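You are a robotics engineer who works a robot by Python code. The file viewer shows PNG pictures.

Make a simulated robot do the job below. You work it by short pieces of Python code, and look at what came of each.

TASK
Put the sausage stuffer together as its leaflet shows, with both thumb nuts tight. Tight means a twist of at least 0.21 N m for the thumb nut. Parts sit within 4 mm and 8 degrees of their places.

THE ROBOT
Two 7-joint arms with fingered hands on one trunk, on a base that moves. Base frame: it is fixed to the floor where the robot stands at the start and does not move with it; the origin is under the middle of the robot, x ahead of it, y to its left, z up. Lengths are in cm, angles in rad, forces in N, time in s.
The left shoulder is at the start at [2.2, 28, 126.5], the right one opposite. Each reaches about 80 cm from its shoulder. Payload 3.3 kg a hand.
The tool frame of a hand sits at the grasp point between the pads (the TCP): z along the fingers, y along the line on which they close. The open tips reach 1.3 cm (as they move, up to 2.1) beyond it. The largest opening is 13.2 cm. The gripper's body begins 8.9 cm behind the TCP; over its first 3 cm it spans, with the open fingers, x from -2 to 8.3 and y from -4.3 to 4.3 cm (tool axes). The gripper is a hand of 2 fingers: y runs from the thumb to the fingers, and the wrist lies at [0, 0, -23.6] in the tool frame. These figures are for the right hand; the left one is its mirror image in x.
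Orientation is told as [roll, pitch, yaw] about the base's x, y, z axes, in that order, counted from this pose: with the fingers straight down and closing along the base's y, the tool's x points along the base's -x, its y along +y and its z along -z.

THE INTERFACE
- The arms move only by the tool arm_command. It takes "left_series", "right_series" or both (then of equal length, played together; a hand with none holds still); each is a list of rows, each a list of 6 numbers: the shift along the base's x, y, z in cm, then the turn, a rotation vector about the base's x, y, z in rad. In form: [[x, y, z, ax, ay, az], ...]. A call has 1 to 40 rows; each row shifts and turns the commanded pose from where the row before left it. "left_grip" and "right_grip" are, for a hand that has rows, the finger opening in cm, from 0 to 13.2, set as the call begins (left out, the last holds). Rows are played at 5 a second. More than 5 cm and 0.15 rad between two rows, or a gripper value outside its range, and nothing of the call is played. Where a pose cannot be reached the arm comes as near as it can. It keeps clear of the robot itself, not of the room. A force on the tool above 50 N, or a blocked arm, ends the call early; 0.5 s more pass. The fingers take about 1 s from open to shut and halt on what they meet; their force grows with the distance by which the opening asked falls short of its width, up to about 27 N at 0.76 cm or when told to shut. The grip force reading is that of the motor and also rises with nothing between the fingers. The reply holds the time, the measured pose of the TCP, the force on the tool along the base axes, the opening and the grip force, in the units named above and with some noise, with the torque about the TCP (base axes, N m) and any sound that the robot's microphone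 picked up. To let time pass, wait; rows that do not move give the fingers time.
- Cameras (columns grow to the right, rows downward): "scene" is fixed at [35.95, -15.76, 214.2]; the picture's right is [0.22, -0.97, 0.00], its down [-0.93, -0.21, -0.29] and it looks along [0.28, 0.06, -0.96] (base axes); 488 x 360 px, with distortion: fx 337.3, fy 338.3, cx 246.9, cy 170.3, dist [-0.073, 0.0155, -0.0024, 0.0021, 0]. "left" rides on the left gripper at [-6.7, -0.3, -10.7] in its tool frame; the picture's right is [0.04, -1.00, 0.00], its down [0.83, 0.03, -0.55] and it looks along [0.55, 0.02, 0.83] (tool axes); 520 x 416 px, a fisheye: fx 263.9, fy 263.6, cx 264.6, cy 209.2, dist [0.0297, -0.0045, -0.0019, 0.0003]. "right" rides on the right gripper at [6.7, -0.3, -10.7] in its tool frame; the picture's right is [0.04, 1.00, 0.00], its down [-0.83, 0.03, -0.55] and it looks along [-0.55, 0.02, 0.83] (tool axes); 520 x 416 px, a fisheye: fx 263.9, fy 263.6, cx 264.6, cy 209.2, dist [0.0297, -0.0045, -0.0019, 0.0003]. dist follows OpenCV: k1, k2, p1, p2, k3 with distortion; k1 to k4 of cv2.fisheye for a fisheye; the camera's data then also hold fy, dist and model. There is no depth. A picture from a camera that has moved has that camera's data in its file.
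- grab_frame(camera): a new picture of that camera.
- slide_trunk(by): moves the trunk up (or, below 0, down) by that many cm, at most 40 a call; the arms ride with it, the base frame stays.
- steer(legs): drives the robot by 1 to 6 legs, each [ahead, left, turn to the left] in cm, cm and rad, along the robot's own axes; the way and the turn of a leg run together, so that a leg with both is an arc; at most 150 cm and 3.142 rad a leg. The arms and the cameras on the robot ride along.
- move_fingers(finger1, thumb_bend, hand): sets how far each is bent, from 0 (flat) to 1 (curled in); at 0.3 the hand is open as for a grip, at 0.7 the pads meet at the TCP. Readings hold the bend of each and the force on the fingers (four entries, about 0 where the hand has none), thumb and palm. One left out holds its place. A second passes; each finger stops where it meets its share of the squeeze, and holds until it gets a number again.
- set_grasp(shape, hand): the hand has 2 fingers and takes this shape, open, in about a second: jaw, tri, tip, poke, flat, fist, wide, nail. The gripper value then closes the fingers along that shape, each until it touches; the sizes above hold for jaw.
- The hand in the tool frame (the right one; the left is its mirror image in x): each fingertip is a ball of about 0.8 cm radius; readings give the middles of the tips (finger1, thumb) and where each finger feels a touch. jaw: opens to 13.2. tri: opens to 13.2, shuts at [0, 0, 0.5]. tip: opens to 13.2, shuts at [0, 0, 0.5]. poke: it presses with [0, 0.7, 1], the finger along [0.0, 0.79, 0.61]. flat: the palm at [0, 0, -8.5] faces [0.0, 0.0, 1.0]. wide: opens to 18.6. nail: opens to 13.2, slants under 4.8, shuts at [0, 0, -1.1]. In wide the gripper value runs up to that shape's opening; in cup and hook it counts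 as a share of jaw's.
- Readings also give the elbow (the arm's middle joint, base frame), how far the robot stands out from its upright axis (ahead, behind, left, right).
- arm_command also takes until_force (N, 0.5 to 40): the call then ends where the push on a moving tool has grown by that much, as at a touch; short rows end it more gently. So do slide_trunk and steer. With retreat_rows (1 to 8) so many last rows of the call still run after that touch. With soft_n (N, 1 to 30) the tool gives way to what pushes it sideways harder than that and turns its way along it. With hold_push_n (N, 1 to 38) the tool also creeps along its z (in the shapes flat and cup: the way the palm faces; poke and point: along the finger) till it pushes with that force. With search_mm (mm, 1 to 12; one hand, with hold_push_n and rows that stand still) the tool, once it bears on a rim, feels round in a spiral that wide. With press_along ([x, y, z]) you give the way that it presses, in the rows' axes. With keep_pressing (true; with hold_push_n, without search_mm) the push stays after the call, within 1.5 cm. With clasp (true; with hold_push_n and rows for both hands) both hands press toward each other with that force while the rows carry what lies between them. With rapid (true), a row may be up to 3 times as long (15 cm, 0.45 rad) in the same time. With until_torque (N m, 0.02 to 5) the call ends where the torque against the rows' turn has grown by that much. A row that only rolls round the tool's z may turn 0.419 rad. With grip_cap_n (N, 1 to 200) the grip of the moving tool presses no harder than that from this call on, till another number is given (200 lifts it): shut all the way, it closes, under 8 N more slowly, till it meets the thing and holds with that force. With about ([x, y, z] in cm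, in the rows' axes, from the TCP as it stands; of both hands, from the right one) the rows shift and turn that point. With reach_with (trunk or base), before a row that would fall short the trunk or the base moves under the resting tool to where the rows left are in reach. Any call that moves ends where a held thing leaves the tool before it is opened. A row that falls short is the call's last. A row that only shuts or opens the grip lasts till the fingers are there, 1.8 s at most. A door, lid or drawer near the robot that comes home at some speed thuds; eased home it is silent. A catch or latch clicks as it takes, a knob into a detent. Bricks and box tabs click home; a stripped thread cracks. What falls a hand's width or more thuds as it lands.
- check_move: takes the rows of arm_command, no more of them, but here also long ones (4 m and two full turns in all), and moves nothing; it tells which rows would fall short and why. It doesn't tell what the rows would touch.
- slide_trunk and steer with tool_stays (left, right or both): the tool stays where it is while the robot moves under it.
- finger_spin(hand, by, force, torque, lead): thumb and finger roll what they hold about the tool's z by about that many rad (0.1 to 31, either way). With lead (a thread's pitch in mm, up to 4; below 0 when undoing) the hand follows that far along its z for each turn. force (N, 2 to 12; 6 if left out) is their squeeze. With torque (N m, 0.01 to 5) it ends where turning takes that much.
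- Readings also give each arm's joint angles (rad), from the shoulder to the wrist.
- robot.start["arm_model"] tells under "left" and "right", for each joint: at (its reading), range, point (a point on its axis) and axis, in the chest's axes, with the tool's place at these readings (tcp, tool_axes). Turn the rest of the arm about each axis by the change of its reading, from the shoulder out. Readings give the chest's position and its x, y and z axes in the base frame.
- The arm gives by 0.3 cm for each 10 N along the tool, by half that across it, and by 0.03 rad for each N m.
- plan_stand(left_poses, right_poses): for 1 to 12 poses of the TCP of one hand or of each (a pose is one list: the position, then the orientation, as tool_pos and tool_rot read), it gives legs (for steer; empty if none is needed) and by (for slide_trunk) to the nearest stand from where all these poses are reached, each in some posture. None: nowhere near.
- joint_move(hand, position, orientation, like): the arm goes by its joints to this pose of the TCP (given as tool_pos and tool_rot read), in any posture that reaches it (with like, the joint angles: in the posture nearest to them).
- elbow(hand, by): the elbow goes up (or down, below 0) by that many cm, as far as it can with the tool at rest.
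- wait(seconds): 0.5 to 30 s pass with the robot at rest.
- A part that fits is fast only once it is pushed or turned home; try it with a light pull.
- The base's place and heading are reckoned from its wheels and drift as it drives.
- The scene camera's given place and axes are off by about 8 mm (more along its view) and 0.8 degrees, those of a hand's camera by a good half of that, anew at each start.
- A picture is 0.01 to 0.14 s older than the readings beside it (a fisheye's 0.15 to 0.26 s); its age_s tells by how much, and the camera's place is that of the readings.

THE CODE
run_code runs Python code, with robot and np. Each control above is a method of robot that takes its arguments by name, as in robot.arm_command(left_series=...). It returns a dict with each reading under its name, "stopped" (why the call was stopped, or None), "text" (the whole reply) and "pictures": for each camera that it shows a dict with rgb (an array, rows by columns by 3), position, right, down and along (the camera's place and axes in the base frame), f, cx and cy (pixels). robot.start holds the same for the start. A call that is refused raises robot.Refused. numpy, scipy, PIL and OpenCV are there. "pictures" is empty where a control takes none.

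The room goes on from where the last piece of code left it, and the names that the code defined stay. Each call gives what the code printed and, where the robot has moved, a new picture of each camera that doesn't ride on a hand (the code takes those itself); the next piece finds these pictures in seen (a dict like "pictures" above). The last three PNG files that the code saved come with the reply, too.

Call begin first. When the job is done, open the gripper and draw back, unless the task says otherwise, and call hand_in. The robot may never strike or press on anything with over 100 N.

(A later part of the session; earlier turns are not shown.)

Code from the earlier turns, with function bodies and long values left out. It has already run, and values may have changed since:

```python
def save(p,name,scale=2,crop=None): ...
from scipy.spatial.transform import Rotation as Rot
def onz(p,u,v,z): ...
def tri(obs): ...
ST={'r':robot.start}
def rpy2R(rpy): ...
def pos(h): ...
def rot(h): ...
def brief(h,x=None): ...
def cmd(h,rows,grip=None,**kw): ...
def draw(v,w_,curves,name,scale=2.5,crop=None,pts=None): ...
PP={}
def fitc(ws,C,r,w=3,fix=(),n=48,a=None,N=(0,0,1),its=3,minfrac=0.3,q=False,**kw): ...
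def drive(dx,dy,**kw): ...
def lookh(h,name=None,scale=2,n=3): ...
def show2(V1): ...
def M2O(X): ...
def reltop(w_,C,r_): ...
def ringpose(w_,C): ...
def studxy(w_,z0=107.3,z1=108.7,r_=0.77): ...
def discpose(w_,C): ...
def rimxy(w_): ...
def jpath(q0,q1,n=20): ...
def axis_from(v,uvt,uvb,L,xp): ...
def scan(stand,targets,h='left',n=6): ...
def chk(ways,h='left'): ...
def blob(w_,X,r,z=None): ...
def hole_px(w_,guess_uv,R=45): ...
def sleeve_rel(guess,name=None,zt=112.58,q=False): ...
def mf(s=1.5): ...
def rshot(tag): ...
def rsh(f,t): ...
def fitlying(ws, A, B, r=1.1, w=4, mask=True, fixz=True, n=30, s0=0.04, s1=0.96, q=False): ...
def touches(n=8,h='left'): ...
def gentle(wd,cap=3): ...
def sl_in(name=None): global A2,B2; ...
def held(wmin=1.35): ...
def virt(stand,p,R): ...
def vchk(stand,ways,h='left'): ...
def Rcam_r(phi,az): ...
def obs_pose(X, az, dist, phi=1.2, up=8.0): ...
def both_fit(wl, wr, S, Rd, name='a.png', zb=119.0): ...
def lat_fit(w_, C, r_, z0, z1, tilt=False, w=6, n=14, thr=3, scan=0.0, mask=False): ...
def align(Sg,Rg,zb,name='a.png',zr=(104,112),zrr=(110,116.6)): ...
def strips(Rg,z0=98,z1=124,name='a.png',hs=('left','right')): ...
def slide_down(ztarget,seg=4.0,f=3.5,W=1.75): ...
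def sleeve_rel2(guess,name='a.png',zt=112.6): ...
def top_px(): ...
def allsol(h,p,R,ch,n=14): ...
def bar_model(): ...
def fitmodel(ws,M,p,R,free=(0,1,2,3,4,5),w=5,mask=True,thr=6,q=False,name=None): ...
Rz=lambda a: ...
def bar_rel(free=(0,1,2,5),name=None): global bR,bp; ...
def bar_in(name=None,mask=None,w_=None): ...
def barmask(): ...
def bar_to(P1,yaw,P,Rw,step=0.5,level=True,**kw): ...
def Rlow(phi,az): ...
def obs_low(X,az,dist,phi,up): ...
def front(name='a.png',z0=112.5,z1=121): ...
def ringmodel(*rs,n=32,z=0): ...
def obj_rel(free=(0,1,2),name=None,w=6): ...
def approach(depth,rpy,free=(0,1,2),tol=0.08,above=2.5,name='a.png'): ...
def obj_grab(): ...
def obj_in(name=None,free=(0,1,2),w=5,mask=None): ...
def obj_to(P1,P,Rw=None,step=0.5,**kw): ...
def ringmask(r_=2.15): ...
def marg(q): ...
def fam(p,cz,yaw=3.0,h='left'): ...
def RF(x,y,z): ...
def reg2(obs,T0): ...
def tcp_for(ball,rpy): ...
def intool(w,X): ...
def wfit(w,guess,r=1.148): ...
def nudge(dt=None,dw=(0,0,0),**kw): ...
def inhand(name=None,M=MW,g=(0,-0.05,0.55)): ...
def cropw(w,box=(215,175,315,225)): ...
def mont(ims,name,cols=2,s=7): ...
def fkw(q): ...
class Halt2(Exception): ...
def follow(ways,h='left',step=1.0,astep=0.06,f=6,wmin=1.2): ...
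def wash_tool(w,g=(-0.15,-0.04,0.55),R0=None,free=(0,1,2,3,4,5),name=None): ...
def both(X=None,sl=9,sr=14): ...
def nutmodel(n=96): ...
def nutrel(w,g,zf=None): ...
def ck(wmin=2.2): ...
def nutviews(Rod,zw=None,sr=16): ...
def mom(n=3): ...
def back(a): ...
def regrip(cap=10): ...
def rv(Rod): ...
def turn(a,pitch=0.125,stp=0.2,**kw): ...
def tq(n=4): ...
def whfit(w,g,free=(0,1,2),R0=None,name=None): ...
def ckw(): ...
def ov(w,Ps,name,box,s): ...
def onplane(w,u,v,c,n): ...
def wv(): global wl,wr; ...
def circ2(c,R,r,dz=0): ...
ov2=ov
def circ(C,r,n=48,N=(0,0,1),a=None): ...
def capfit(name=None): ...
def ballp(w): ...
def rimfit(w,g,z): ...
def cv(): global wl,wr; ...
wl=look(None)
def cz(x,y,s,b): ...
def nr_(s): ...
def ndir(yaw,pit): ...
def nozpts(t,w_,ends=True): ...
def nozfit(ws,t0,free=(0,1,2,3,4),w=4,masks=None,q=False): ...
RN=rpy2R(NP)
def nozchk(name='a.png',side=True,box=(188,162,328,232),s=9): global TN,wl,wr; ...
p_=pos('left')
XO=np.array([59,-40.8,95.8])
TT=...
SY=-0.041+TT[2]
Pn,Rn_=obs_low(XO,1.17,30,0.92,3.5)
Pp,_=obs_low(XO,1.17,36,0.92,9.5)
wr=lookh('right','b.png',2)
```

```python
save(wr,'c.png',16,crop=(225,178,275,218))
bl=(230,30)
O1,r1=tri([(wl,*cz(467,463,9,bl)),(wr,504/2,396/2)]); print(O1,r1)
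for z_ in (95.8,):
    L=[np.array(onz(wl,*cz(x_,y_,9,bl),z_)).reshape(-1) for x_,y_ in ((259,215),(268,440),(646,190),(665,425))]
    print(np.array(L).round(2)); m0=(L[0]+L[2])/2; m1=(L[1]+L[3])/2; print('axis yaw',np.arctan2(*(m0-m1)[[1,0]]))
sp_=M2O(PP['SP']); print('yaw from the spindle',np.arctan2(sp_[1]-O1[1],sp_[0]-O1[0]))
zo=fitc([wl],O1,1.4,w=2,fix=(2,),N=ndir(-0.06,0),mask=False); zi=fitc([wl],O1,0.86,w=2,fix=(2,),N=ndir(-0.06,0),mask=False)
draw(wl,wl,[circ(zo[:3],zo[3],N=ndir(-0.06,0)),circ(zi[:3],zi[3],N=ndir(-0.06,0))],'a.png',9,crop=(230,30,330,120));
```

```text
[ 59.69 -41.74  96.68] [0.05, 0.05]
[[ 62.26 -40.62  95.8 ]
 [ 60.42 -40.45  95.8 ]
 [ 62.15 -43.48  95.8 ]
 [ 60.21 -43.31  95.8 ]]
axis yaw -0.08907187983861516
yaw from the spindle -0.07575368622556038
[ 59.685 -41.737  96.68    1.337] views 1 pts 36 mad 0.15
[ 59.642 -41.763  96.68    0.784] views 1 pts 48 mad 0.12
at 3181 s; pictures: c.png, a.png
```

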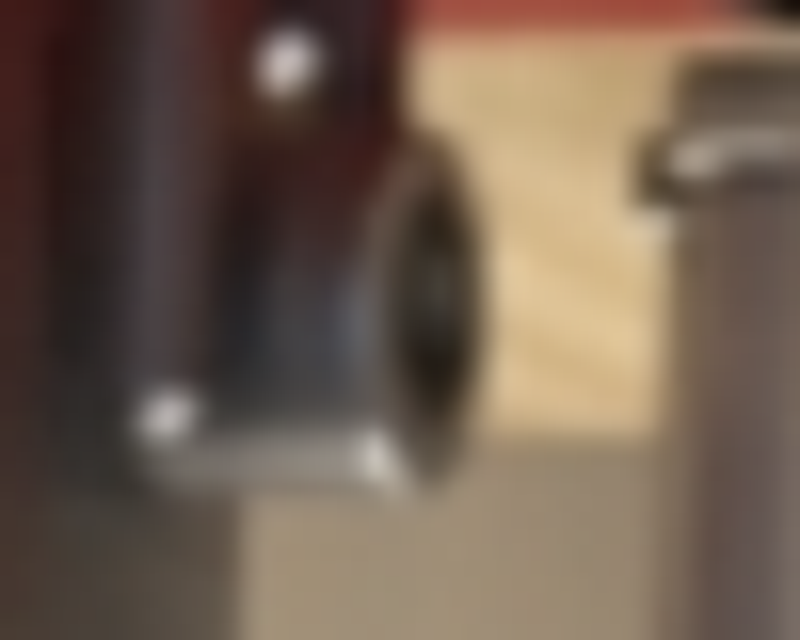

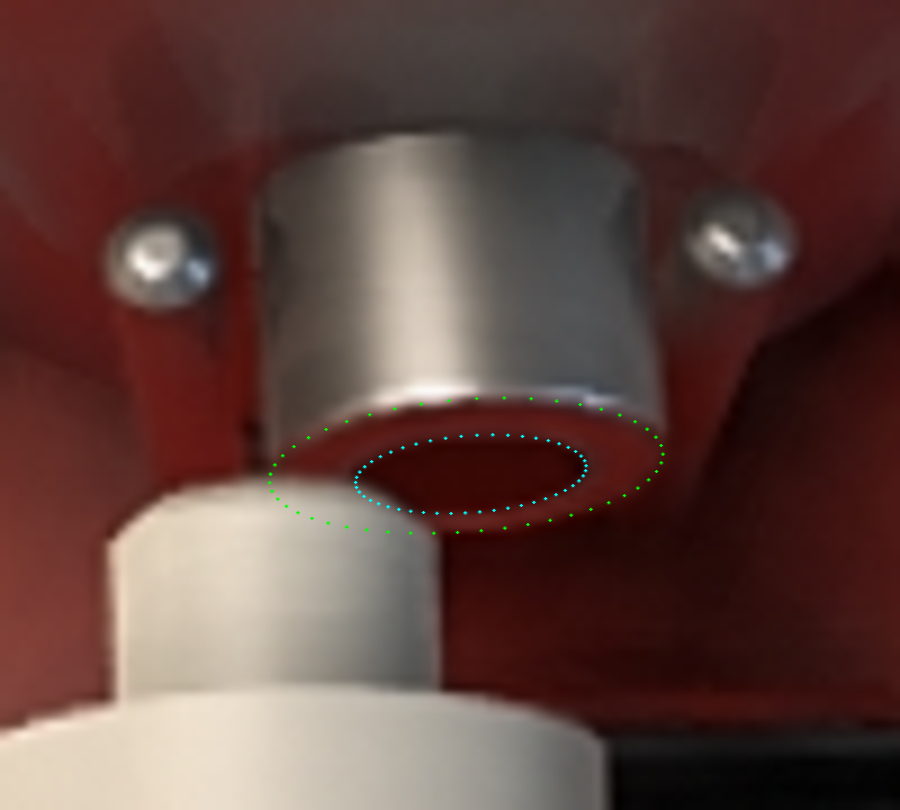

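```python
print('pinR',tri([(wl,*cz(738,238,9,bl)),(wr,*cz(167,425,16,(225,178)))]),M2O(PP['pinR']))
print('pegR',tri([(wl,828/2,307/2),(wr,529/2,318/2)]),M2O(PP['pegR']))
print('pegL',tri([(wl,291/2,336/2),(wr,609/2,388/2)]),M2O(PP['pegL']))
print(wr['position'],wr['tp'],pos('right'))
ov2(wr,[nozpts(TN,wr)[0],circ(O1,1.4,N=ndir(-0.07,0)),[M2O(PP[k]) for k in ('pinR','pegR','pegL','pNR')]],'c.png',(195,145,380,260),6)
```

```text
pinR (array([ 60.85, -43.67,  97.57]), [0.02, 0.02]) [ 61.054 -43.865  97.251]
pegR (array([ 54.44, -51.1 ,  94.71]), [0.04, 0.04]) [ 54.558 -51.563  94.261]
pegL (array([ 55.78, -31.64,  94.93]), [0.05, 0.05]) [ 55.885 -31.504  94.646]
[ 46.761 -69.783 100.028] [ 51.8  -57.77  99.12] [ 51.8  -57.77  99.12]
at 3181 s; pictures: c.png
```

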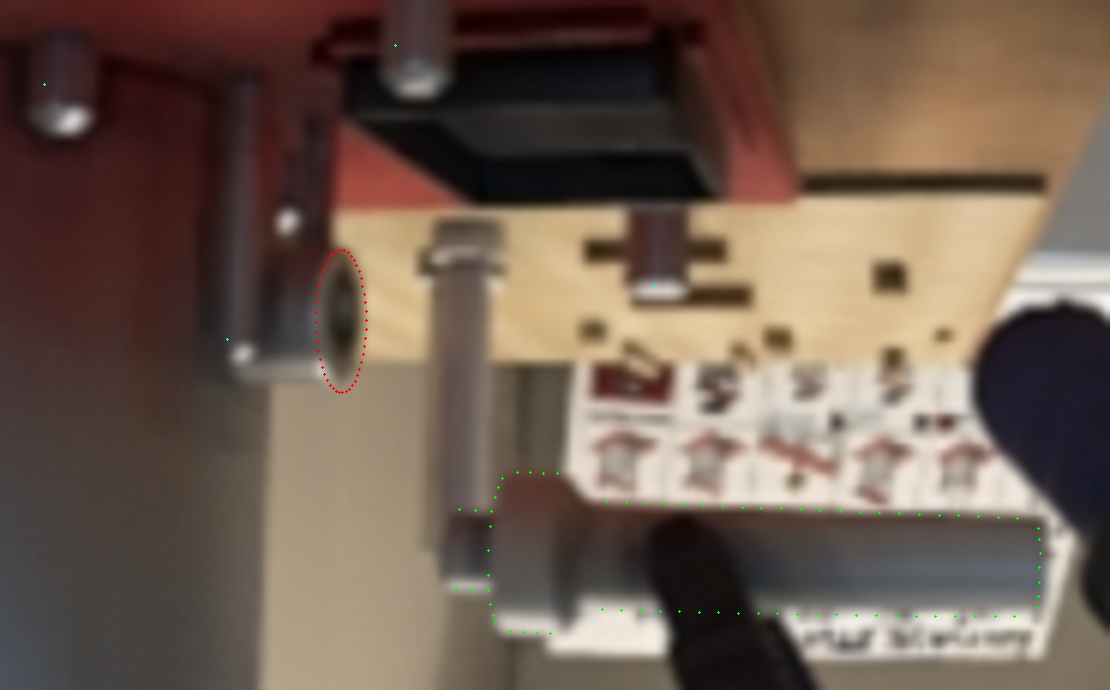

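```python
OY=-0.078; fo=ndir(OY,0); lo_=np.array([-fo[1],fo[0],0])
O1=np.array([59.69,-41.74,96.62])
def nozgo(E,yaw=OY,step=0.8,f=3):
    # move so that the plug end goes to E with the given yaw
    R0=rot('left'); dR=Rot.from_euler('z',yaw-TN[3]).as_matrix(); p0=pos('left')
    p1=np.array(E)-dR@(TN[:3]-p0)
    follow([(p1,dR@R0)],step=step,astep=0.02,f=f,wmin=1.4); cmd('left',[[0]*6]*2)
nozgo(O1-fo*1.4+[0,0,2]); nozchk(None,False)
nozgo(O1-fo*1.0)
def ov_():
    nozchk(None,False); global wr; wr=lookh('right',None)
    save(wl,'a.png',9,crop=(215,30,315,130)); save(wr,'c.png',16,crop=(230,178,295,218))
ov_(); brief('left')
```

```text
plug end [ 58.33 -41.79  98.64] yaw -0.079 pitch -0.006 [70] 0.16
ball at s 5.04 off [ 0.    0.05 -0.21] w 1.74 gf 10.0
plug end [ 58.66 -41.59  96.49] yaw -0.079 pitch -0.006 [70] 0.15
ball at s 5.11 off [-0.   0.  -0.2] w 1.74 gf 9.8
left t 3187.6 pos [53.31, -41.1, 96.84] rot [-0.003, -0.453, -0.074] F [0.1, 0.0, -0.9] M [-0.02, 0.02, 0.01] w 1.74 gf 10.5 stop: None
at 3188 s; pictures: scene, a.png, c.png
```

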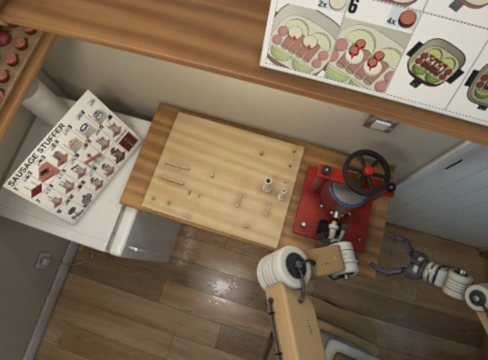

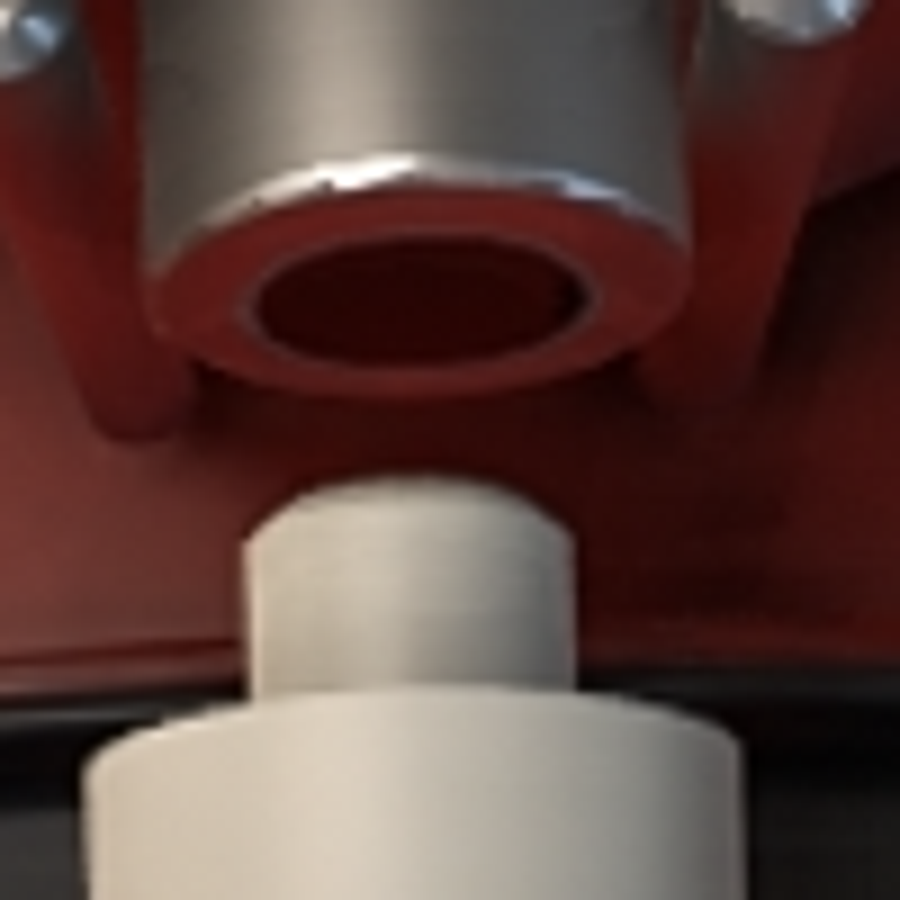

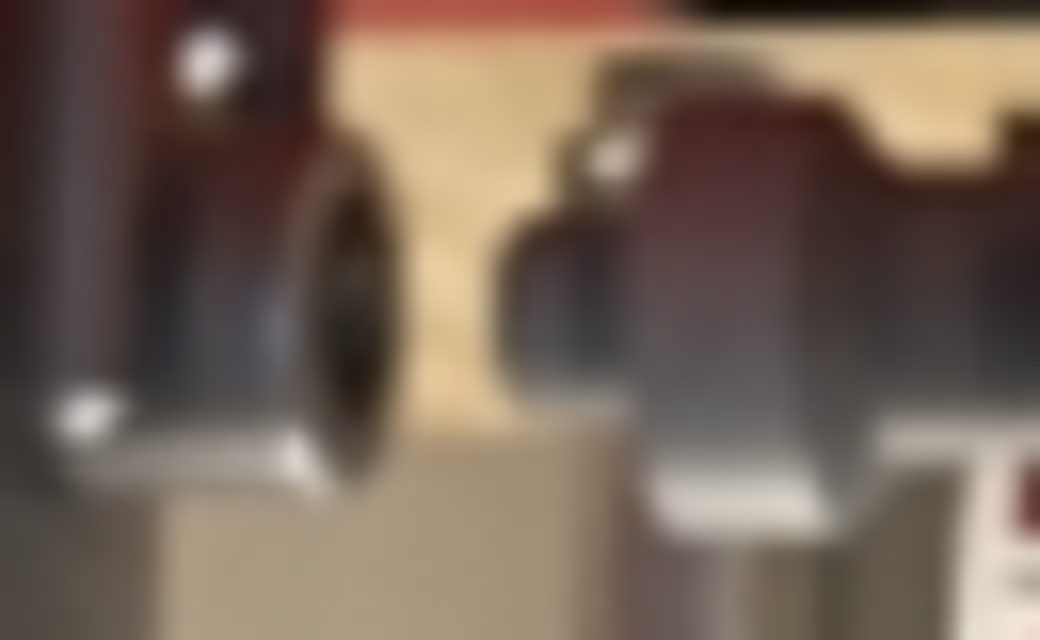

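```python
cmd('left',[list(-lo_*0.09+fo*0.1)+[0,0,0]]+[list(fo*0.15)+[0,0,0]]*4+[[0]*6]*2,until_force=2.5); brief('left')
ov_()
```

```text
left t 3189.2 pos [54.0, -41.45, 97.03] rot [-0.003, -0.453, -0.074] F [-0.3, 0.3, 0.1] M [0.0, -0.02, -0.02] w 1.74 gf 10.2 stop: None
plug end [ 59.27 -41.93  96.64] yaw -0.079 pitch -0.005 [70] 0.15
ball at s 5.04 off [ 0.    0.02 -0.15] w 1.74 gf 10.1
at 3190 s; pictures: scene, a.png, c.png
```

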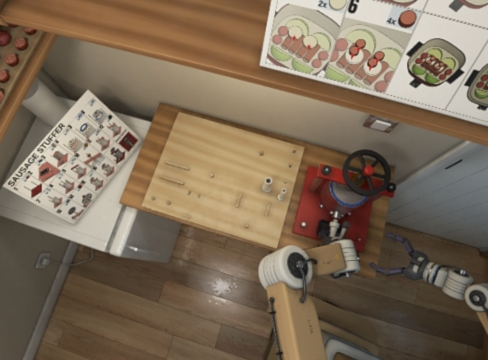

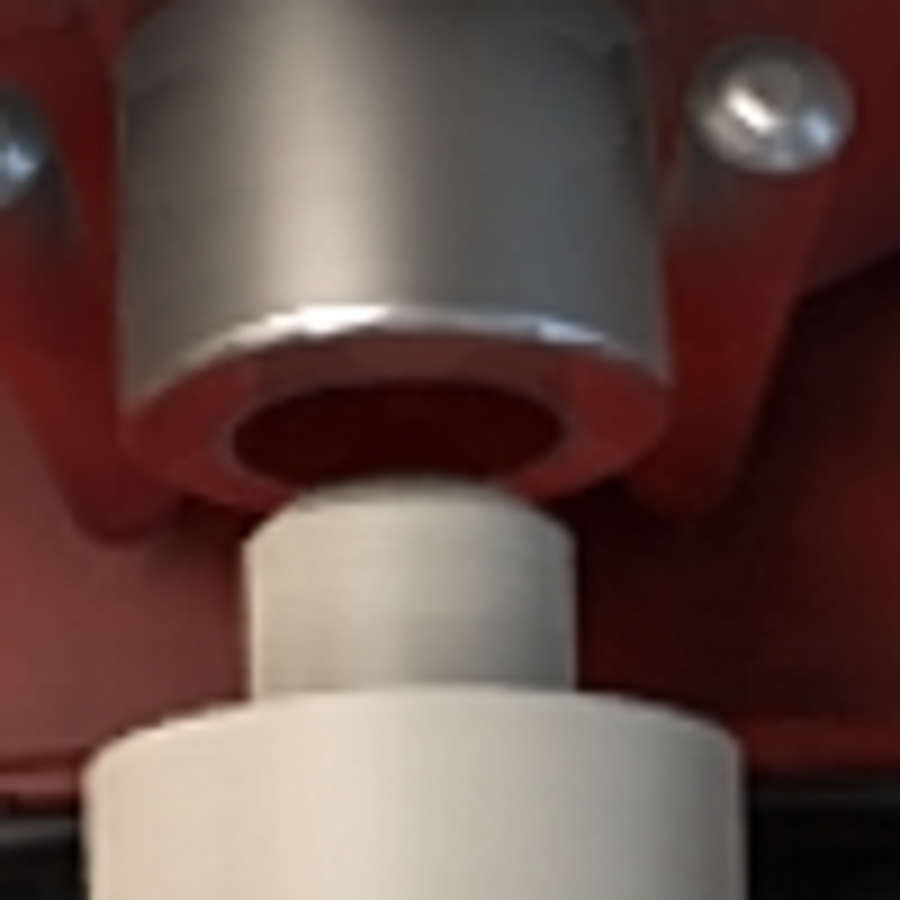

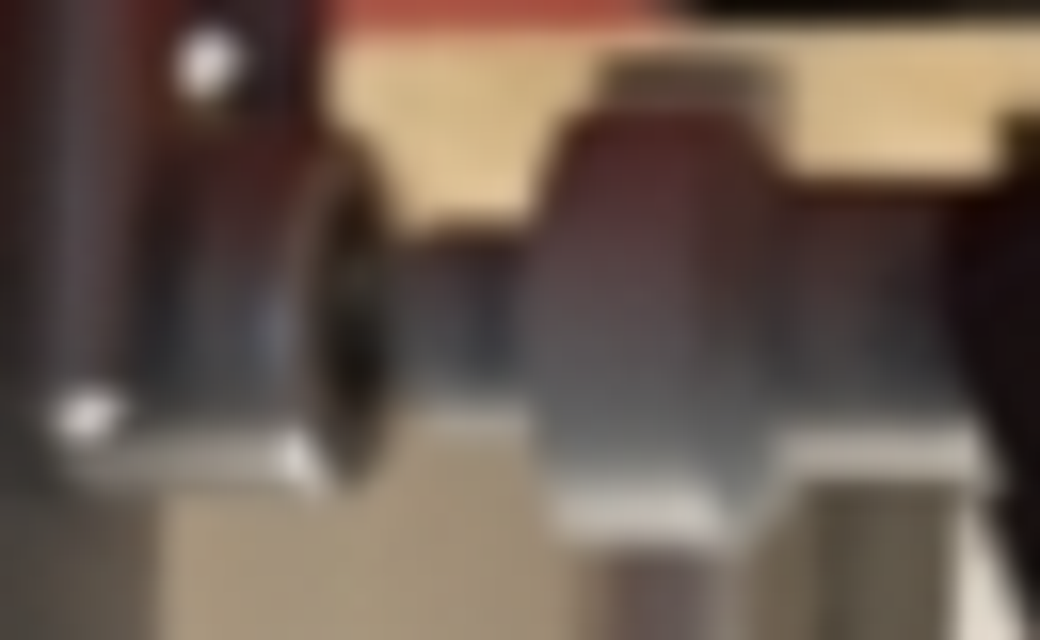

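```python
cmd('left',[list(lo_*0.05+fo*0.1+[0,0,-0.11])+[0,0,0]]+[[0]*6]*3,until_force=2.5); brief('left')
ov_()
```

```text
left t 3191.1 pos [54.11, -41.28, 96.87] rot [-0.003, -0.453, -0.074] F [0.2, -0.7, -0.1] M [0.01, 0.01, -0.04] w 1.74 gf 10.0 stop: None
plug end [ 59.42 -41.72  96.57] yaw -0.08 pitch -0.005 [70] 0.14
ball at s 5.06 off [-0.   -0.02 -0.24] w 1.74 gf 9.7
at 3192 s; pictures: scene, a.png, c.png
```

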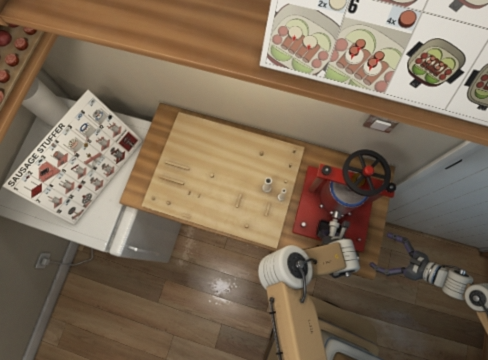

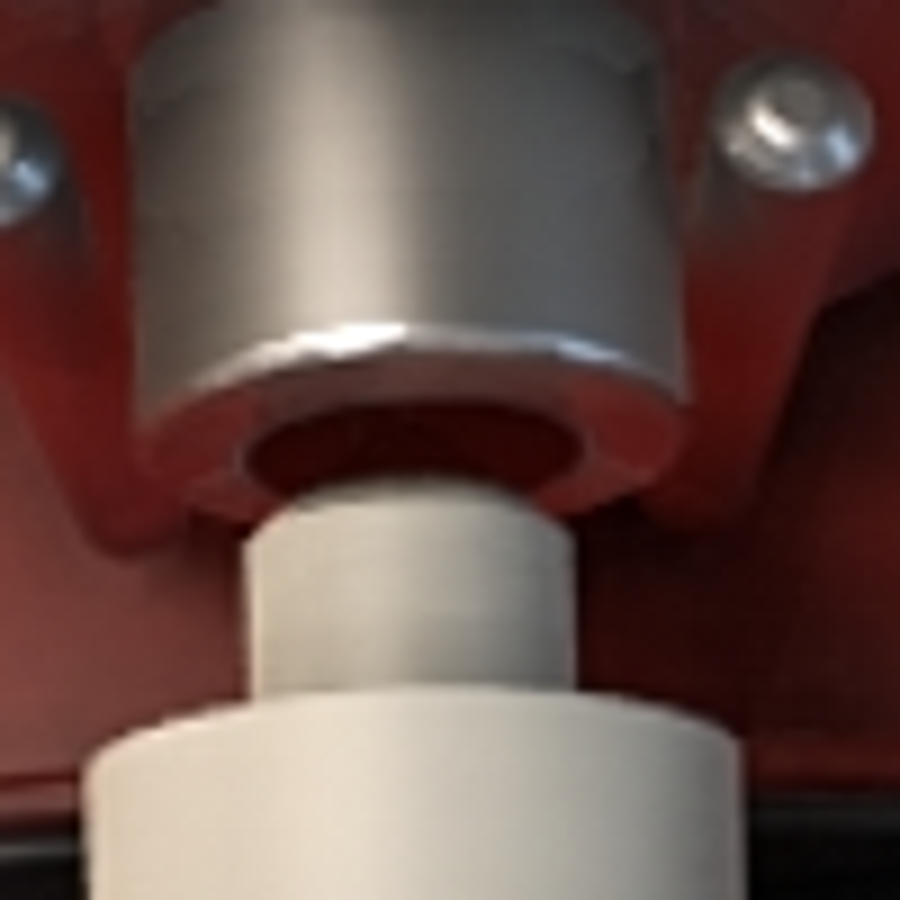

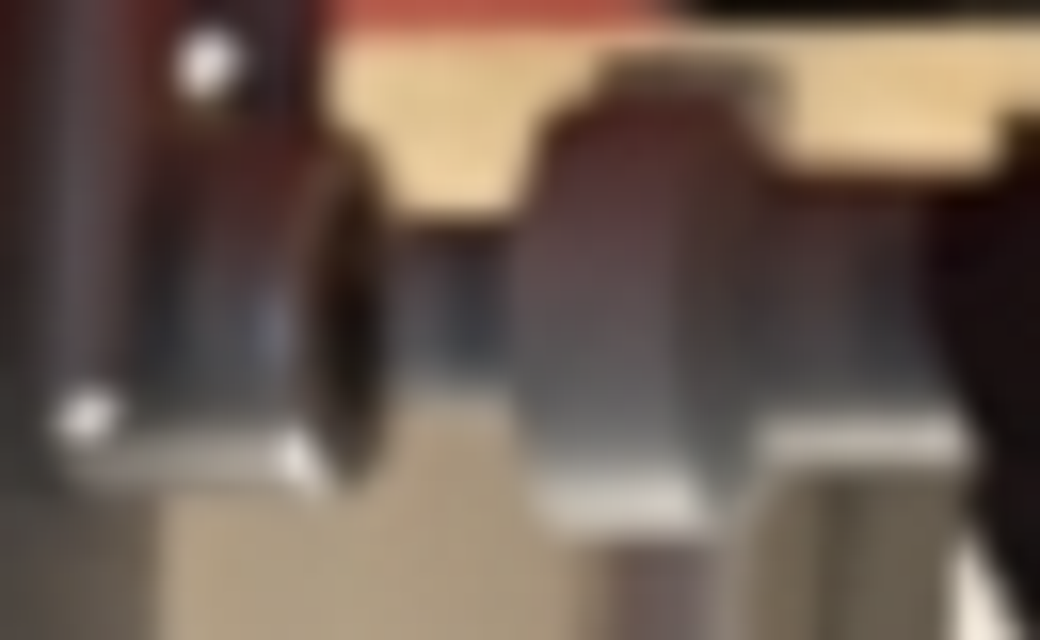

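```python
cmd('left',[list(fo*0.1-lo_*0.02+[0,0,-0.03])+[0,0,0]]+[list(fo*0.1)+[0,0,0]]*8+[[0]*6]*2,until_force=3); brief('left'); print(ST['r'].get('left_mean force')); print(ST['r']['text'][-400:])
ov_()
```

```text
left t 3194.7 pos [55.09, -41.35, 96.78] rot [-0.003, -0.453, -0.074] F [-0.4, 0.0, -1.0] M [-0.02, 0.0, -0.01] w 1.7 gf 9.6 stop: None
[-0.03, -0.25, -0.22]
46, 0.456, -0.668, 0.169, -1.058]
right_elbow: [24.22, -85.74, 126.44]
left joints allow a turn about the tool's z of: [1.047, -6.283]
trunk travel left (down, up): [-69.4, 6.7]
robot x, y, heading: [2.85, -61.28, -0.211]
stands out: [53.7, 28.0, 51.9, 34.0]
chest position: [3.61, -61.65, 141.18]
chest axes: [[0.9777, -0.21, -0.0049], [0.21, 0.9777, -0.0015], [0.0051, 0.0005, 1.0]]
stops so far: 1
plug end [ 60.42 -41.83  96.47] yaw -0.06 pitch -0.003 [69] 0.13
ball at s 5.07 off [ 0.01  0.1  -0.22] w 1.7 gf 9.6
at 3196 s; pictures: scene, a.png, c.png
```

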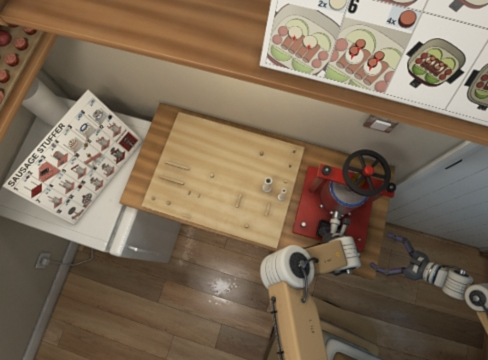

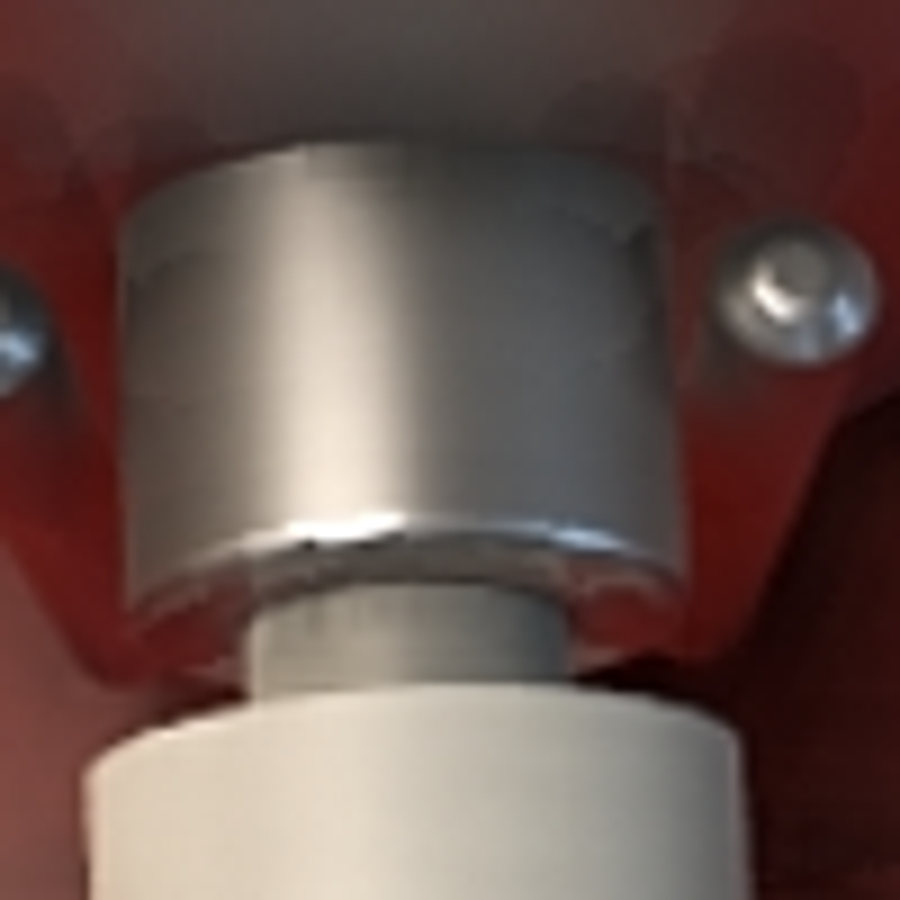

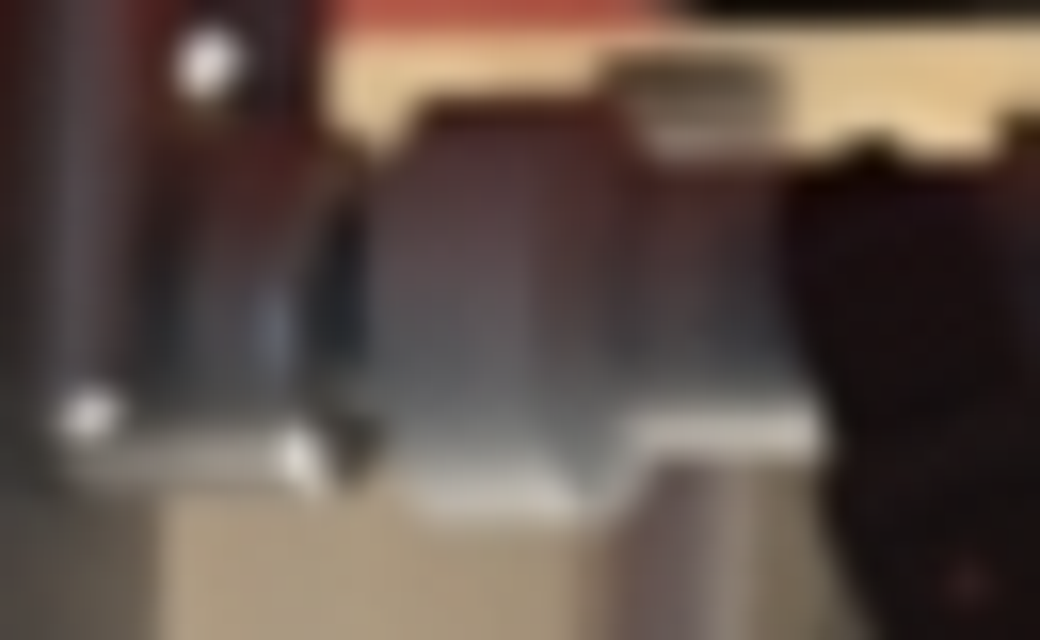

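```python
fo2=ndir(-0.065,0)
cmd('left',[list(fo2*0.1)+[0,0,0]]*8+[[0]*6]*2,until_force=4.5); brief('left'); print(ST['r'].get('left_mean force')); print([l for l in ST['r']['text'].split('\n') if 'sound' in l or 'click' in l or 'heard' in l])
cmd('left',[[0]*6]*4); print(ST['r'].get('left_mean force'))
ov_()
```

```text
left t 3197.9 pos [55.84, -41.43, 96.87] rot [-0.002, -0.452, -0.078] F [-0.8, 0.1, 0.1] M [0.0, 0.01, 0.0] w 1.76 gf 9.9 stop: None
[-0.5, 0.55, -0.11]
[]
[-1.56, -0.22, -0.58]
plug end [ 61.12 -41.91  96.53] yaw -0.071 pitch -0.006 [66] 0.16
ball at s 5.04 off [ 0.    0.08 -0.21] w 1.76 gf 9.8
at 3200 s; pictures: scene, a.png, c.png
```

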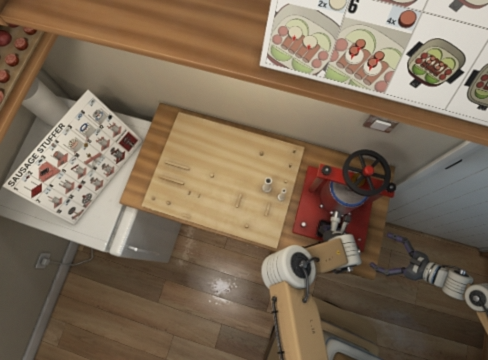

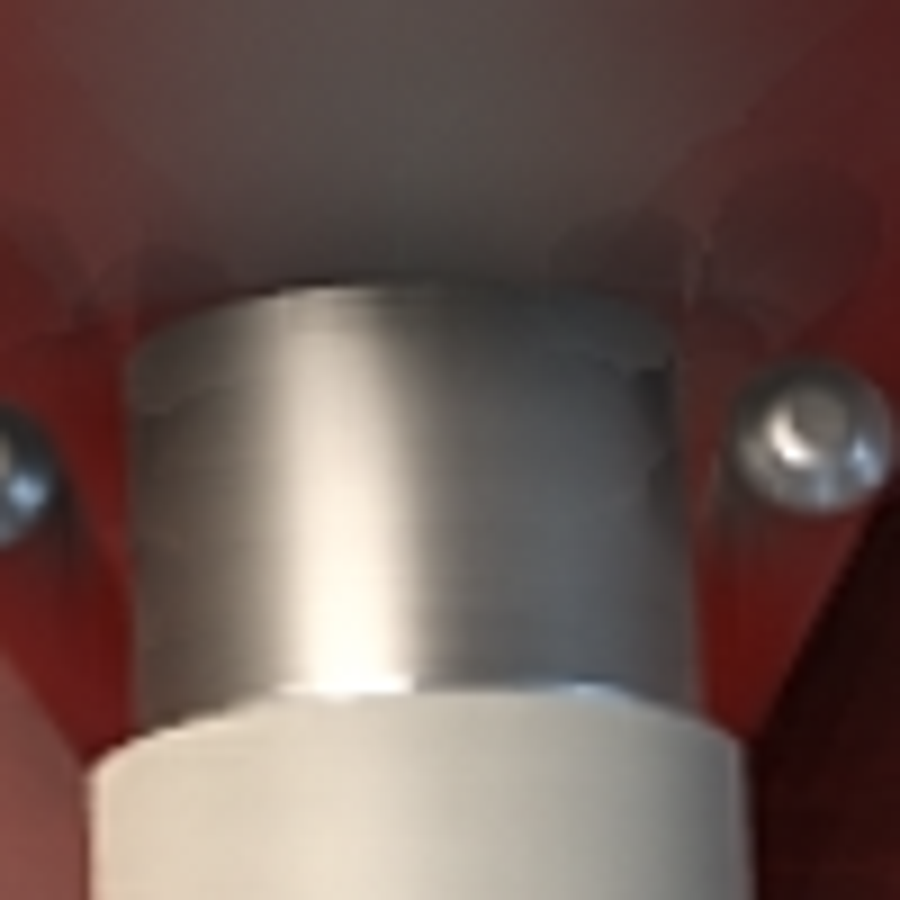

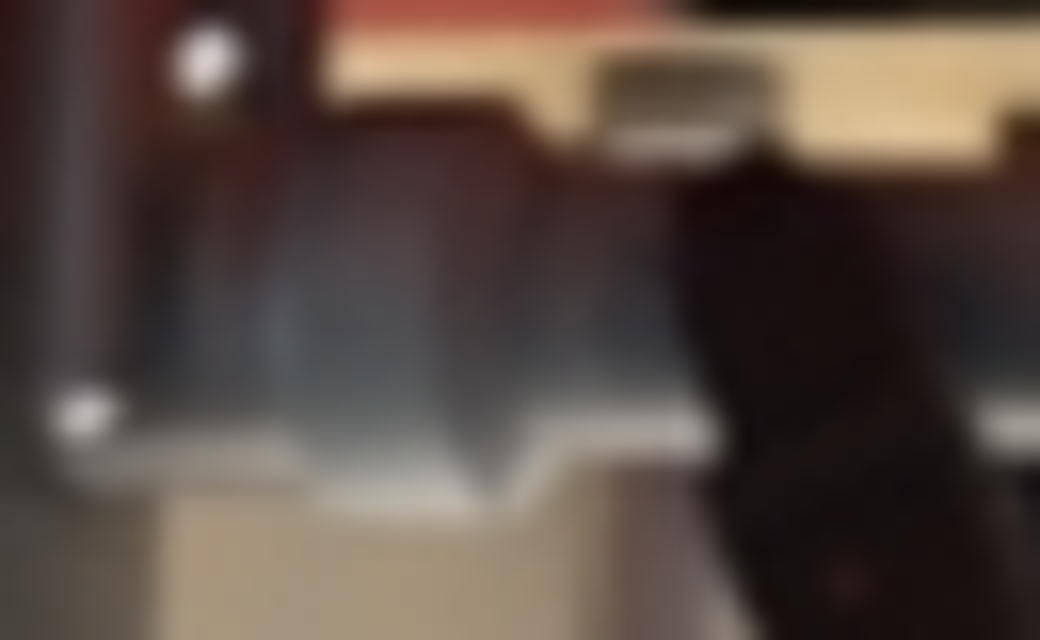

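```python
for k in range(4):
    cmd('left',[list(fo2*0.06)+[0,0,0]]+[[0]*6]*4); F=np.array(ST['r']['left_mean force']); print(pos('left'),F,[l for l in ST['r']['text'].split('\n') if 'sound' in l or 'click' in l or 'heard' in l])
    if F[0]<-4.5: break
nozchk(None,False)
ov_()
```

```text
[ 55.85 -41.4   96.88] [-1.42 -0.23 -0.23] []
[ 55.85 -41.45  96.86] [-4.91 -0.29  2.17] ['heard: snap']
plug end [ 61.03 -41.95  96.5 ] yaw -0.071 pitch -0.008 [64] 0.1
ball at s 4.95 off [ 0.    0.08 -0.2 ] w 1.76 gf 10.0
plug end [ 61.03 -41.95  96.51] yaw -0.071 pitch -0.007 [64] 0.09
ball at s 4.95 off [ 0.    0.08 -0.21] w 1.76 gf 9.7
at 3204 s; pictures: scene, a.png, c.png
```

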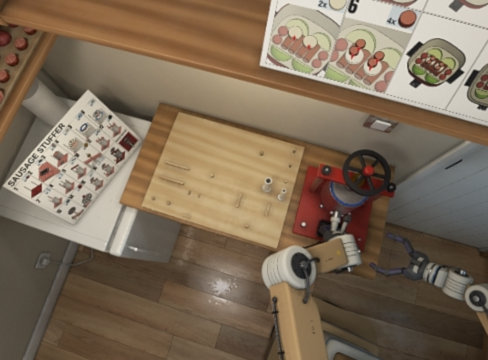

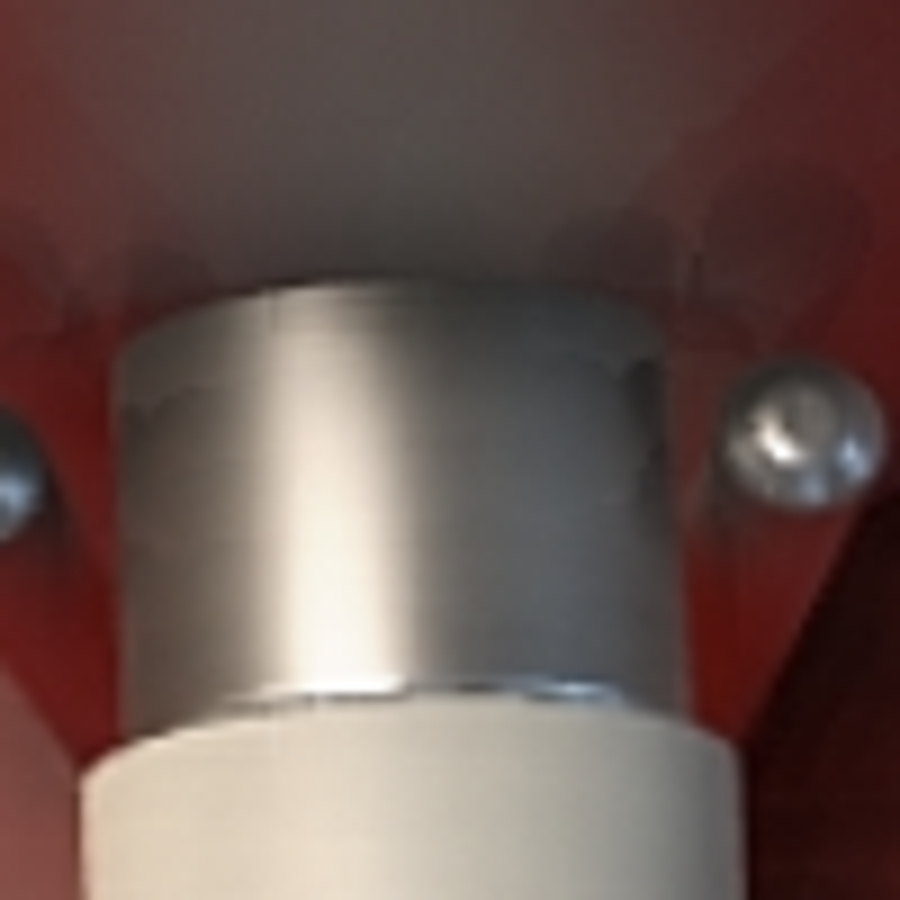

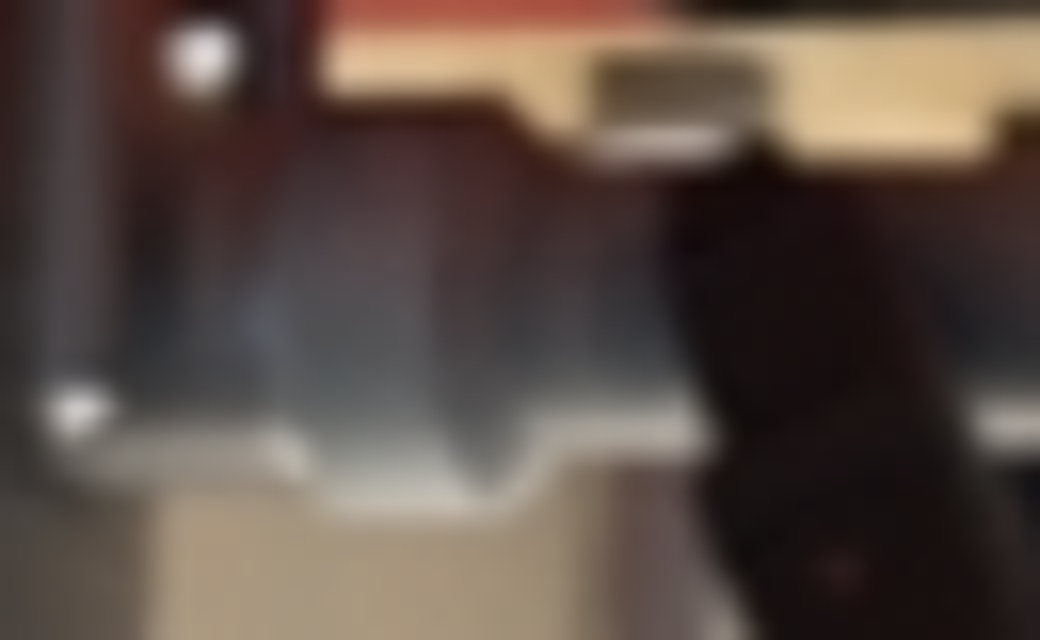

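```python
for k in range(5):
    cmd('left',[list(-fo2*0.06)+[0,0,0]]+[[0]*6]*4); F=np.array(ST['r']['left_mean force']); print(pos('left'),F,[l for l in ST['r']['text'].split('\n') if 'heard' in l])
    if F[0]>1.8: break
nozchk(None,False); ov_()
print(ST.keys())
```

```text
[ 55.84 -41.44  96.89] [-4.27 -0.92  0.28] []
[ 55.84 -41.43  96.89] [-4.19 -0.86  0.48] []
[ 55.83 -41.44  96.87] [-2.84 -0.71  1.47] []
[ 55.8  -41.43  96.89] [-0.33 -0.89 -0.12] []
[ 55.8  -41.43  96.89] [ 0.48 -1.3  -0.1 ] []
plug end [ 61.01 -41.93  96.48] yaw -0.071 pitch -0.011 [65] 0.12
ball at s 4.97 off [ 0.    0.07 -0.16] w 1.71 gf 9.7
plug end [ 61.01 -41.92  96.47] yaw -0.071 pitch -0.011 [65] 0.13
ball at s 4.97 off [ 0.    0.07 -0.16] w 1.71 gf 9.5
dict_keys(['r'])
at 3211 s; pictures: scene, a.png, c.png
```

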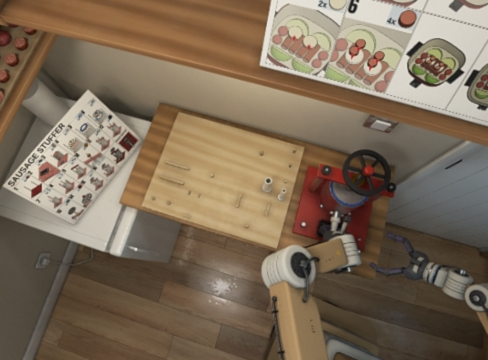

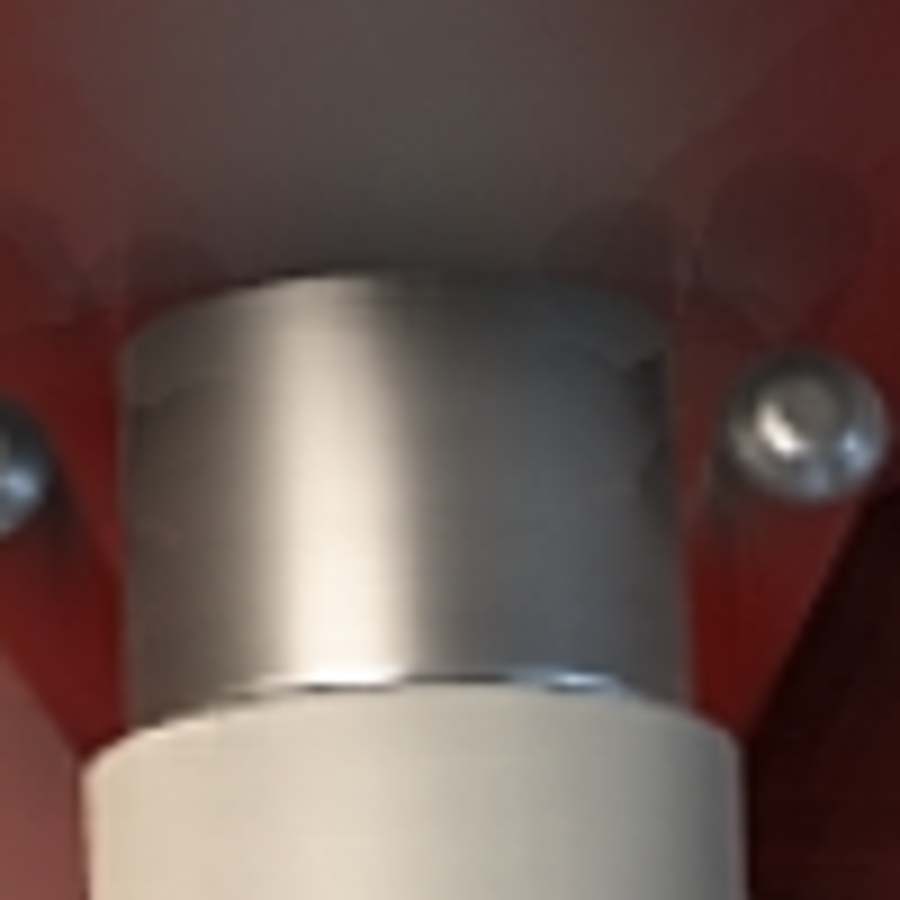

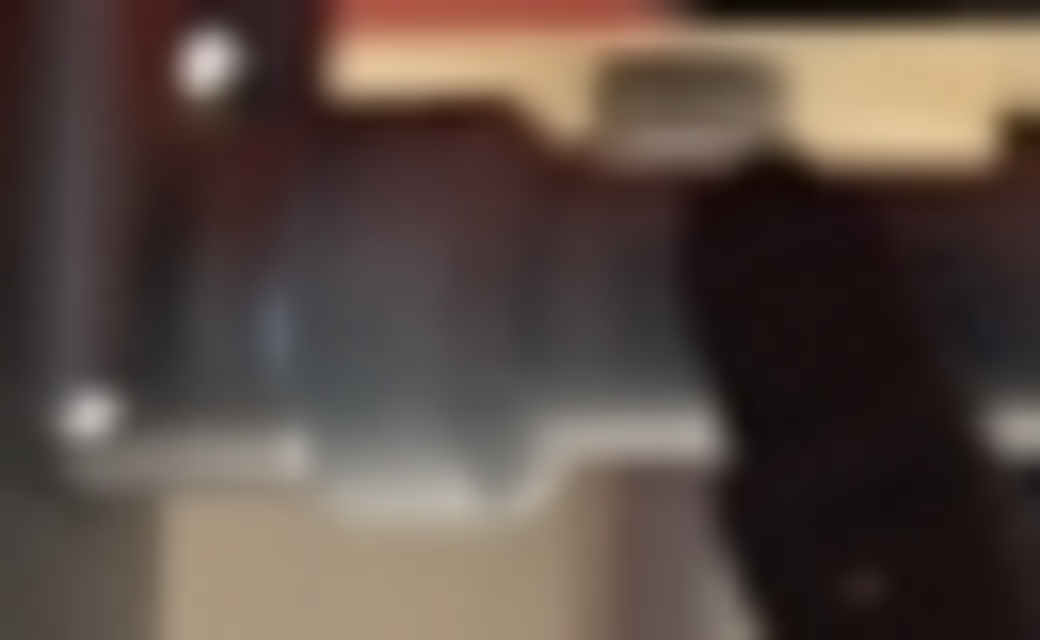

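```python
HEARD=[]
def upd(x):
    if 'left_tool_pos' in x: ST['r']=x
    for l in x.get('text','').split('\n'):
        if l.startswith('heard'): HEARD.append((x.get('t'),l)); print('**',x.get('t'),l)
    return x
n_=0
for k in range(4):
    cmd('left',[list(-fo2*0.05)+[0,0,0]]+[[0]*6]*4); n_+=1; F=np.array(ST['r']['left_mean force']); print(pos('left'),F)
    if F[0]>1.8: break
nozchk(None,False); ov_()
cmd('left',[list(fo2*0.05*n_)+[0,0,0]]+[[0]*6]*4); print(pos('left'),ST['r']['left_mean force'])
```

```text
[ 55.87 -41.58  96.79] [ 2.71 -0.88  1.41]
plug end [ 61.12 -42.02  96.47] yaw -0.071 pitch -0.011 [67] 0.19
ball at s 5.01 off [-0.    0.02 -0.25] w 1.71 gf 10.0
plug end [ 61.12 -42.02  96.47] yaw -0.071 pitch -0.011 [67] 0.15
ball at s 5.01 off [-0.    0.02 -0.25] w 1.71 gf 9.9
[ 55.87 -41.58  96.81] [2.02, -0.94, -0.05]
at 3214 s; pictures: scene, a.png, c.png
```

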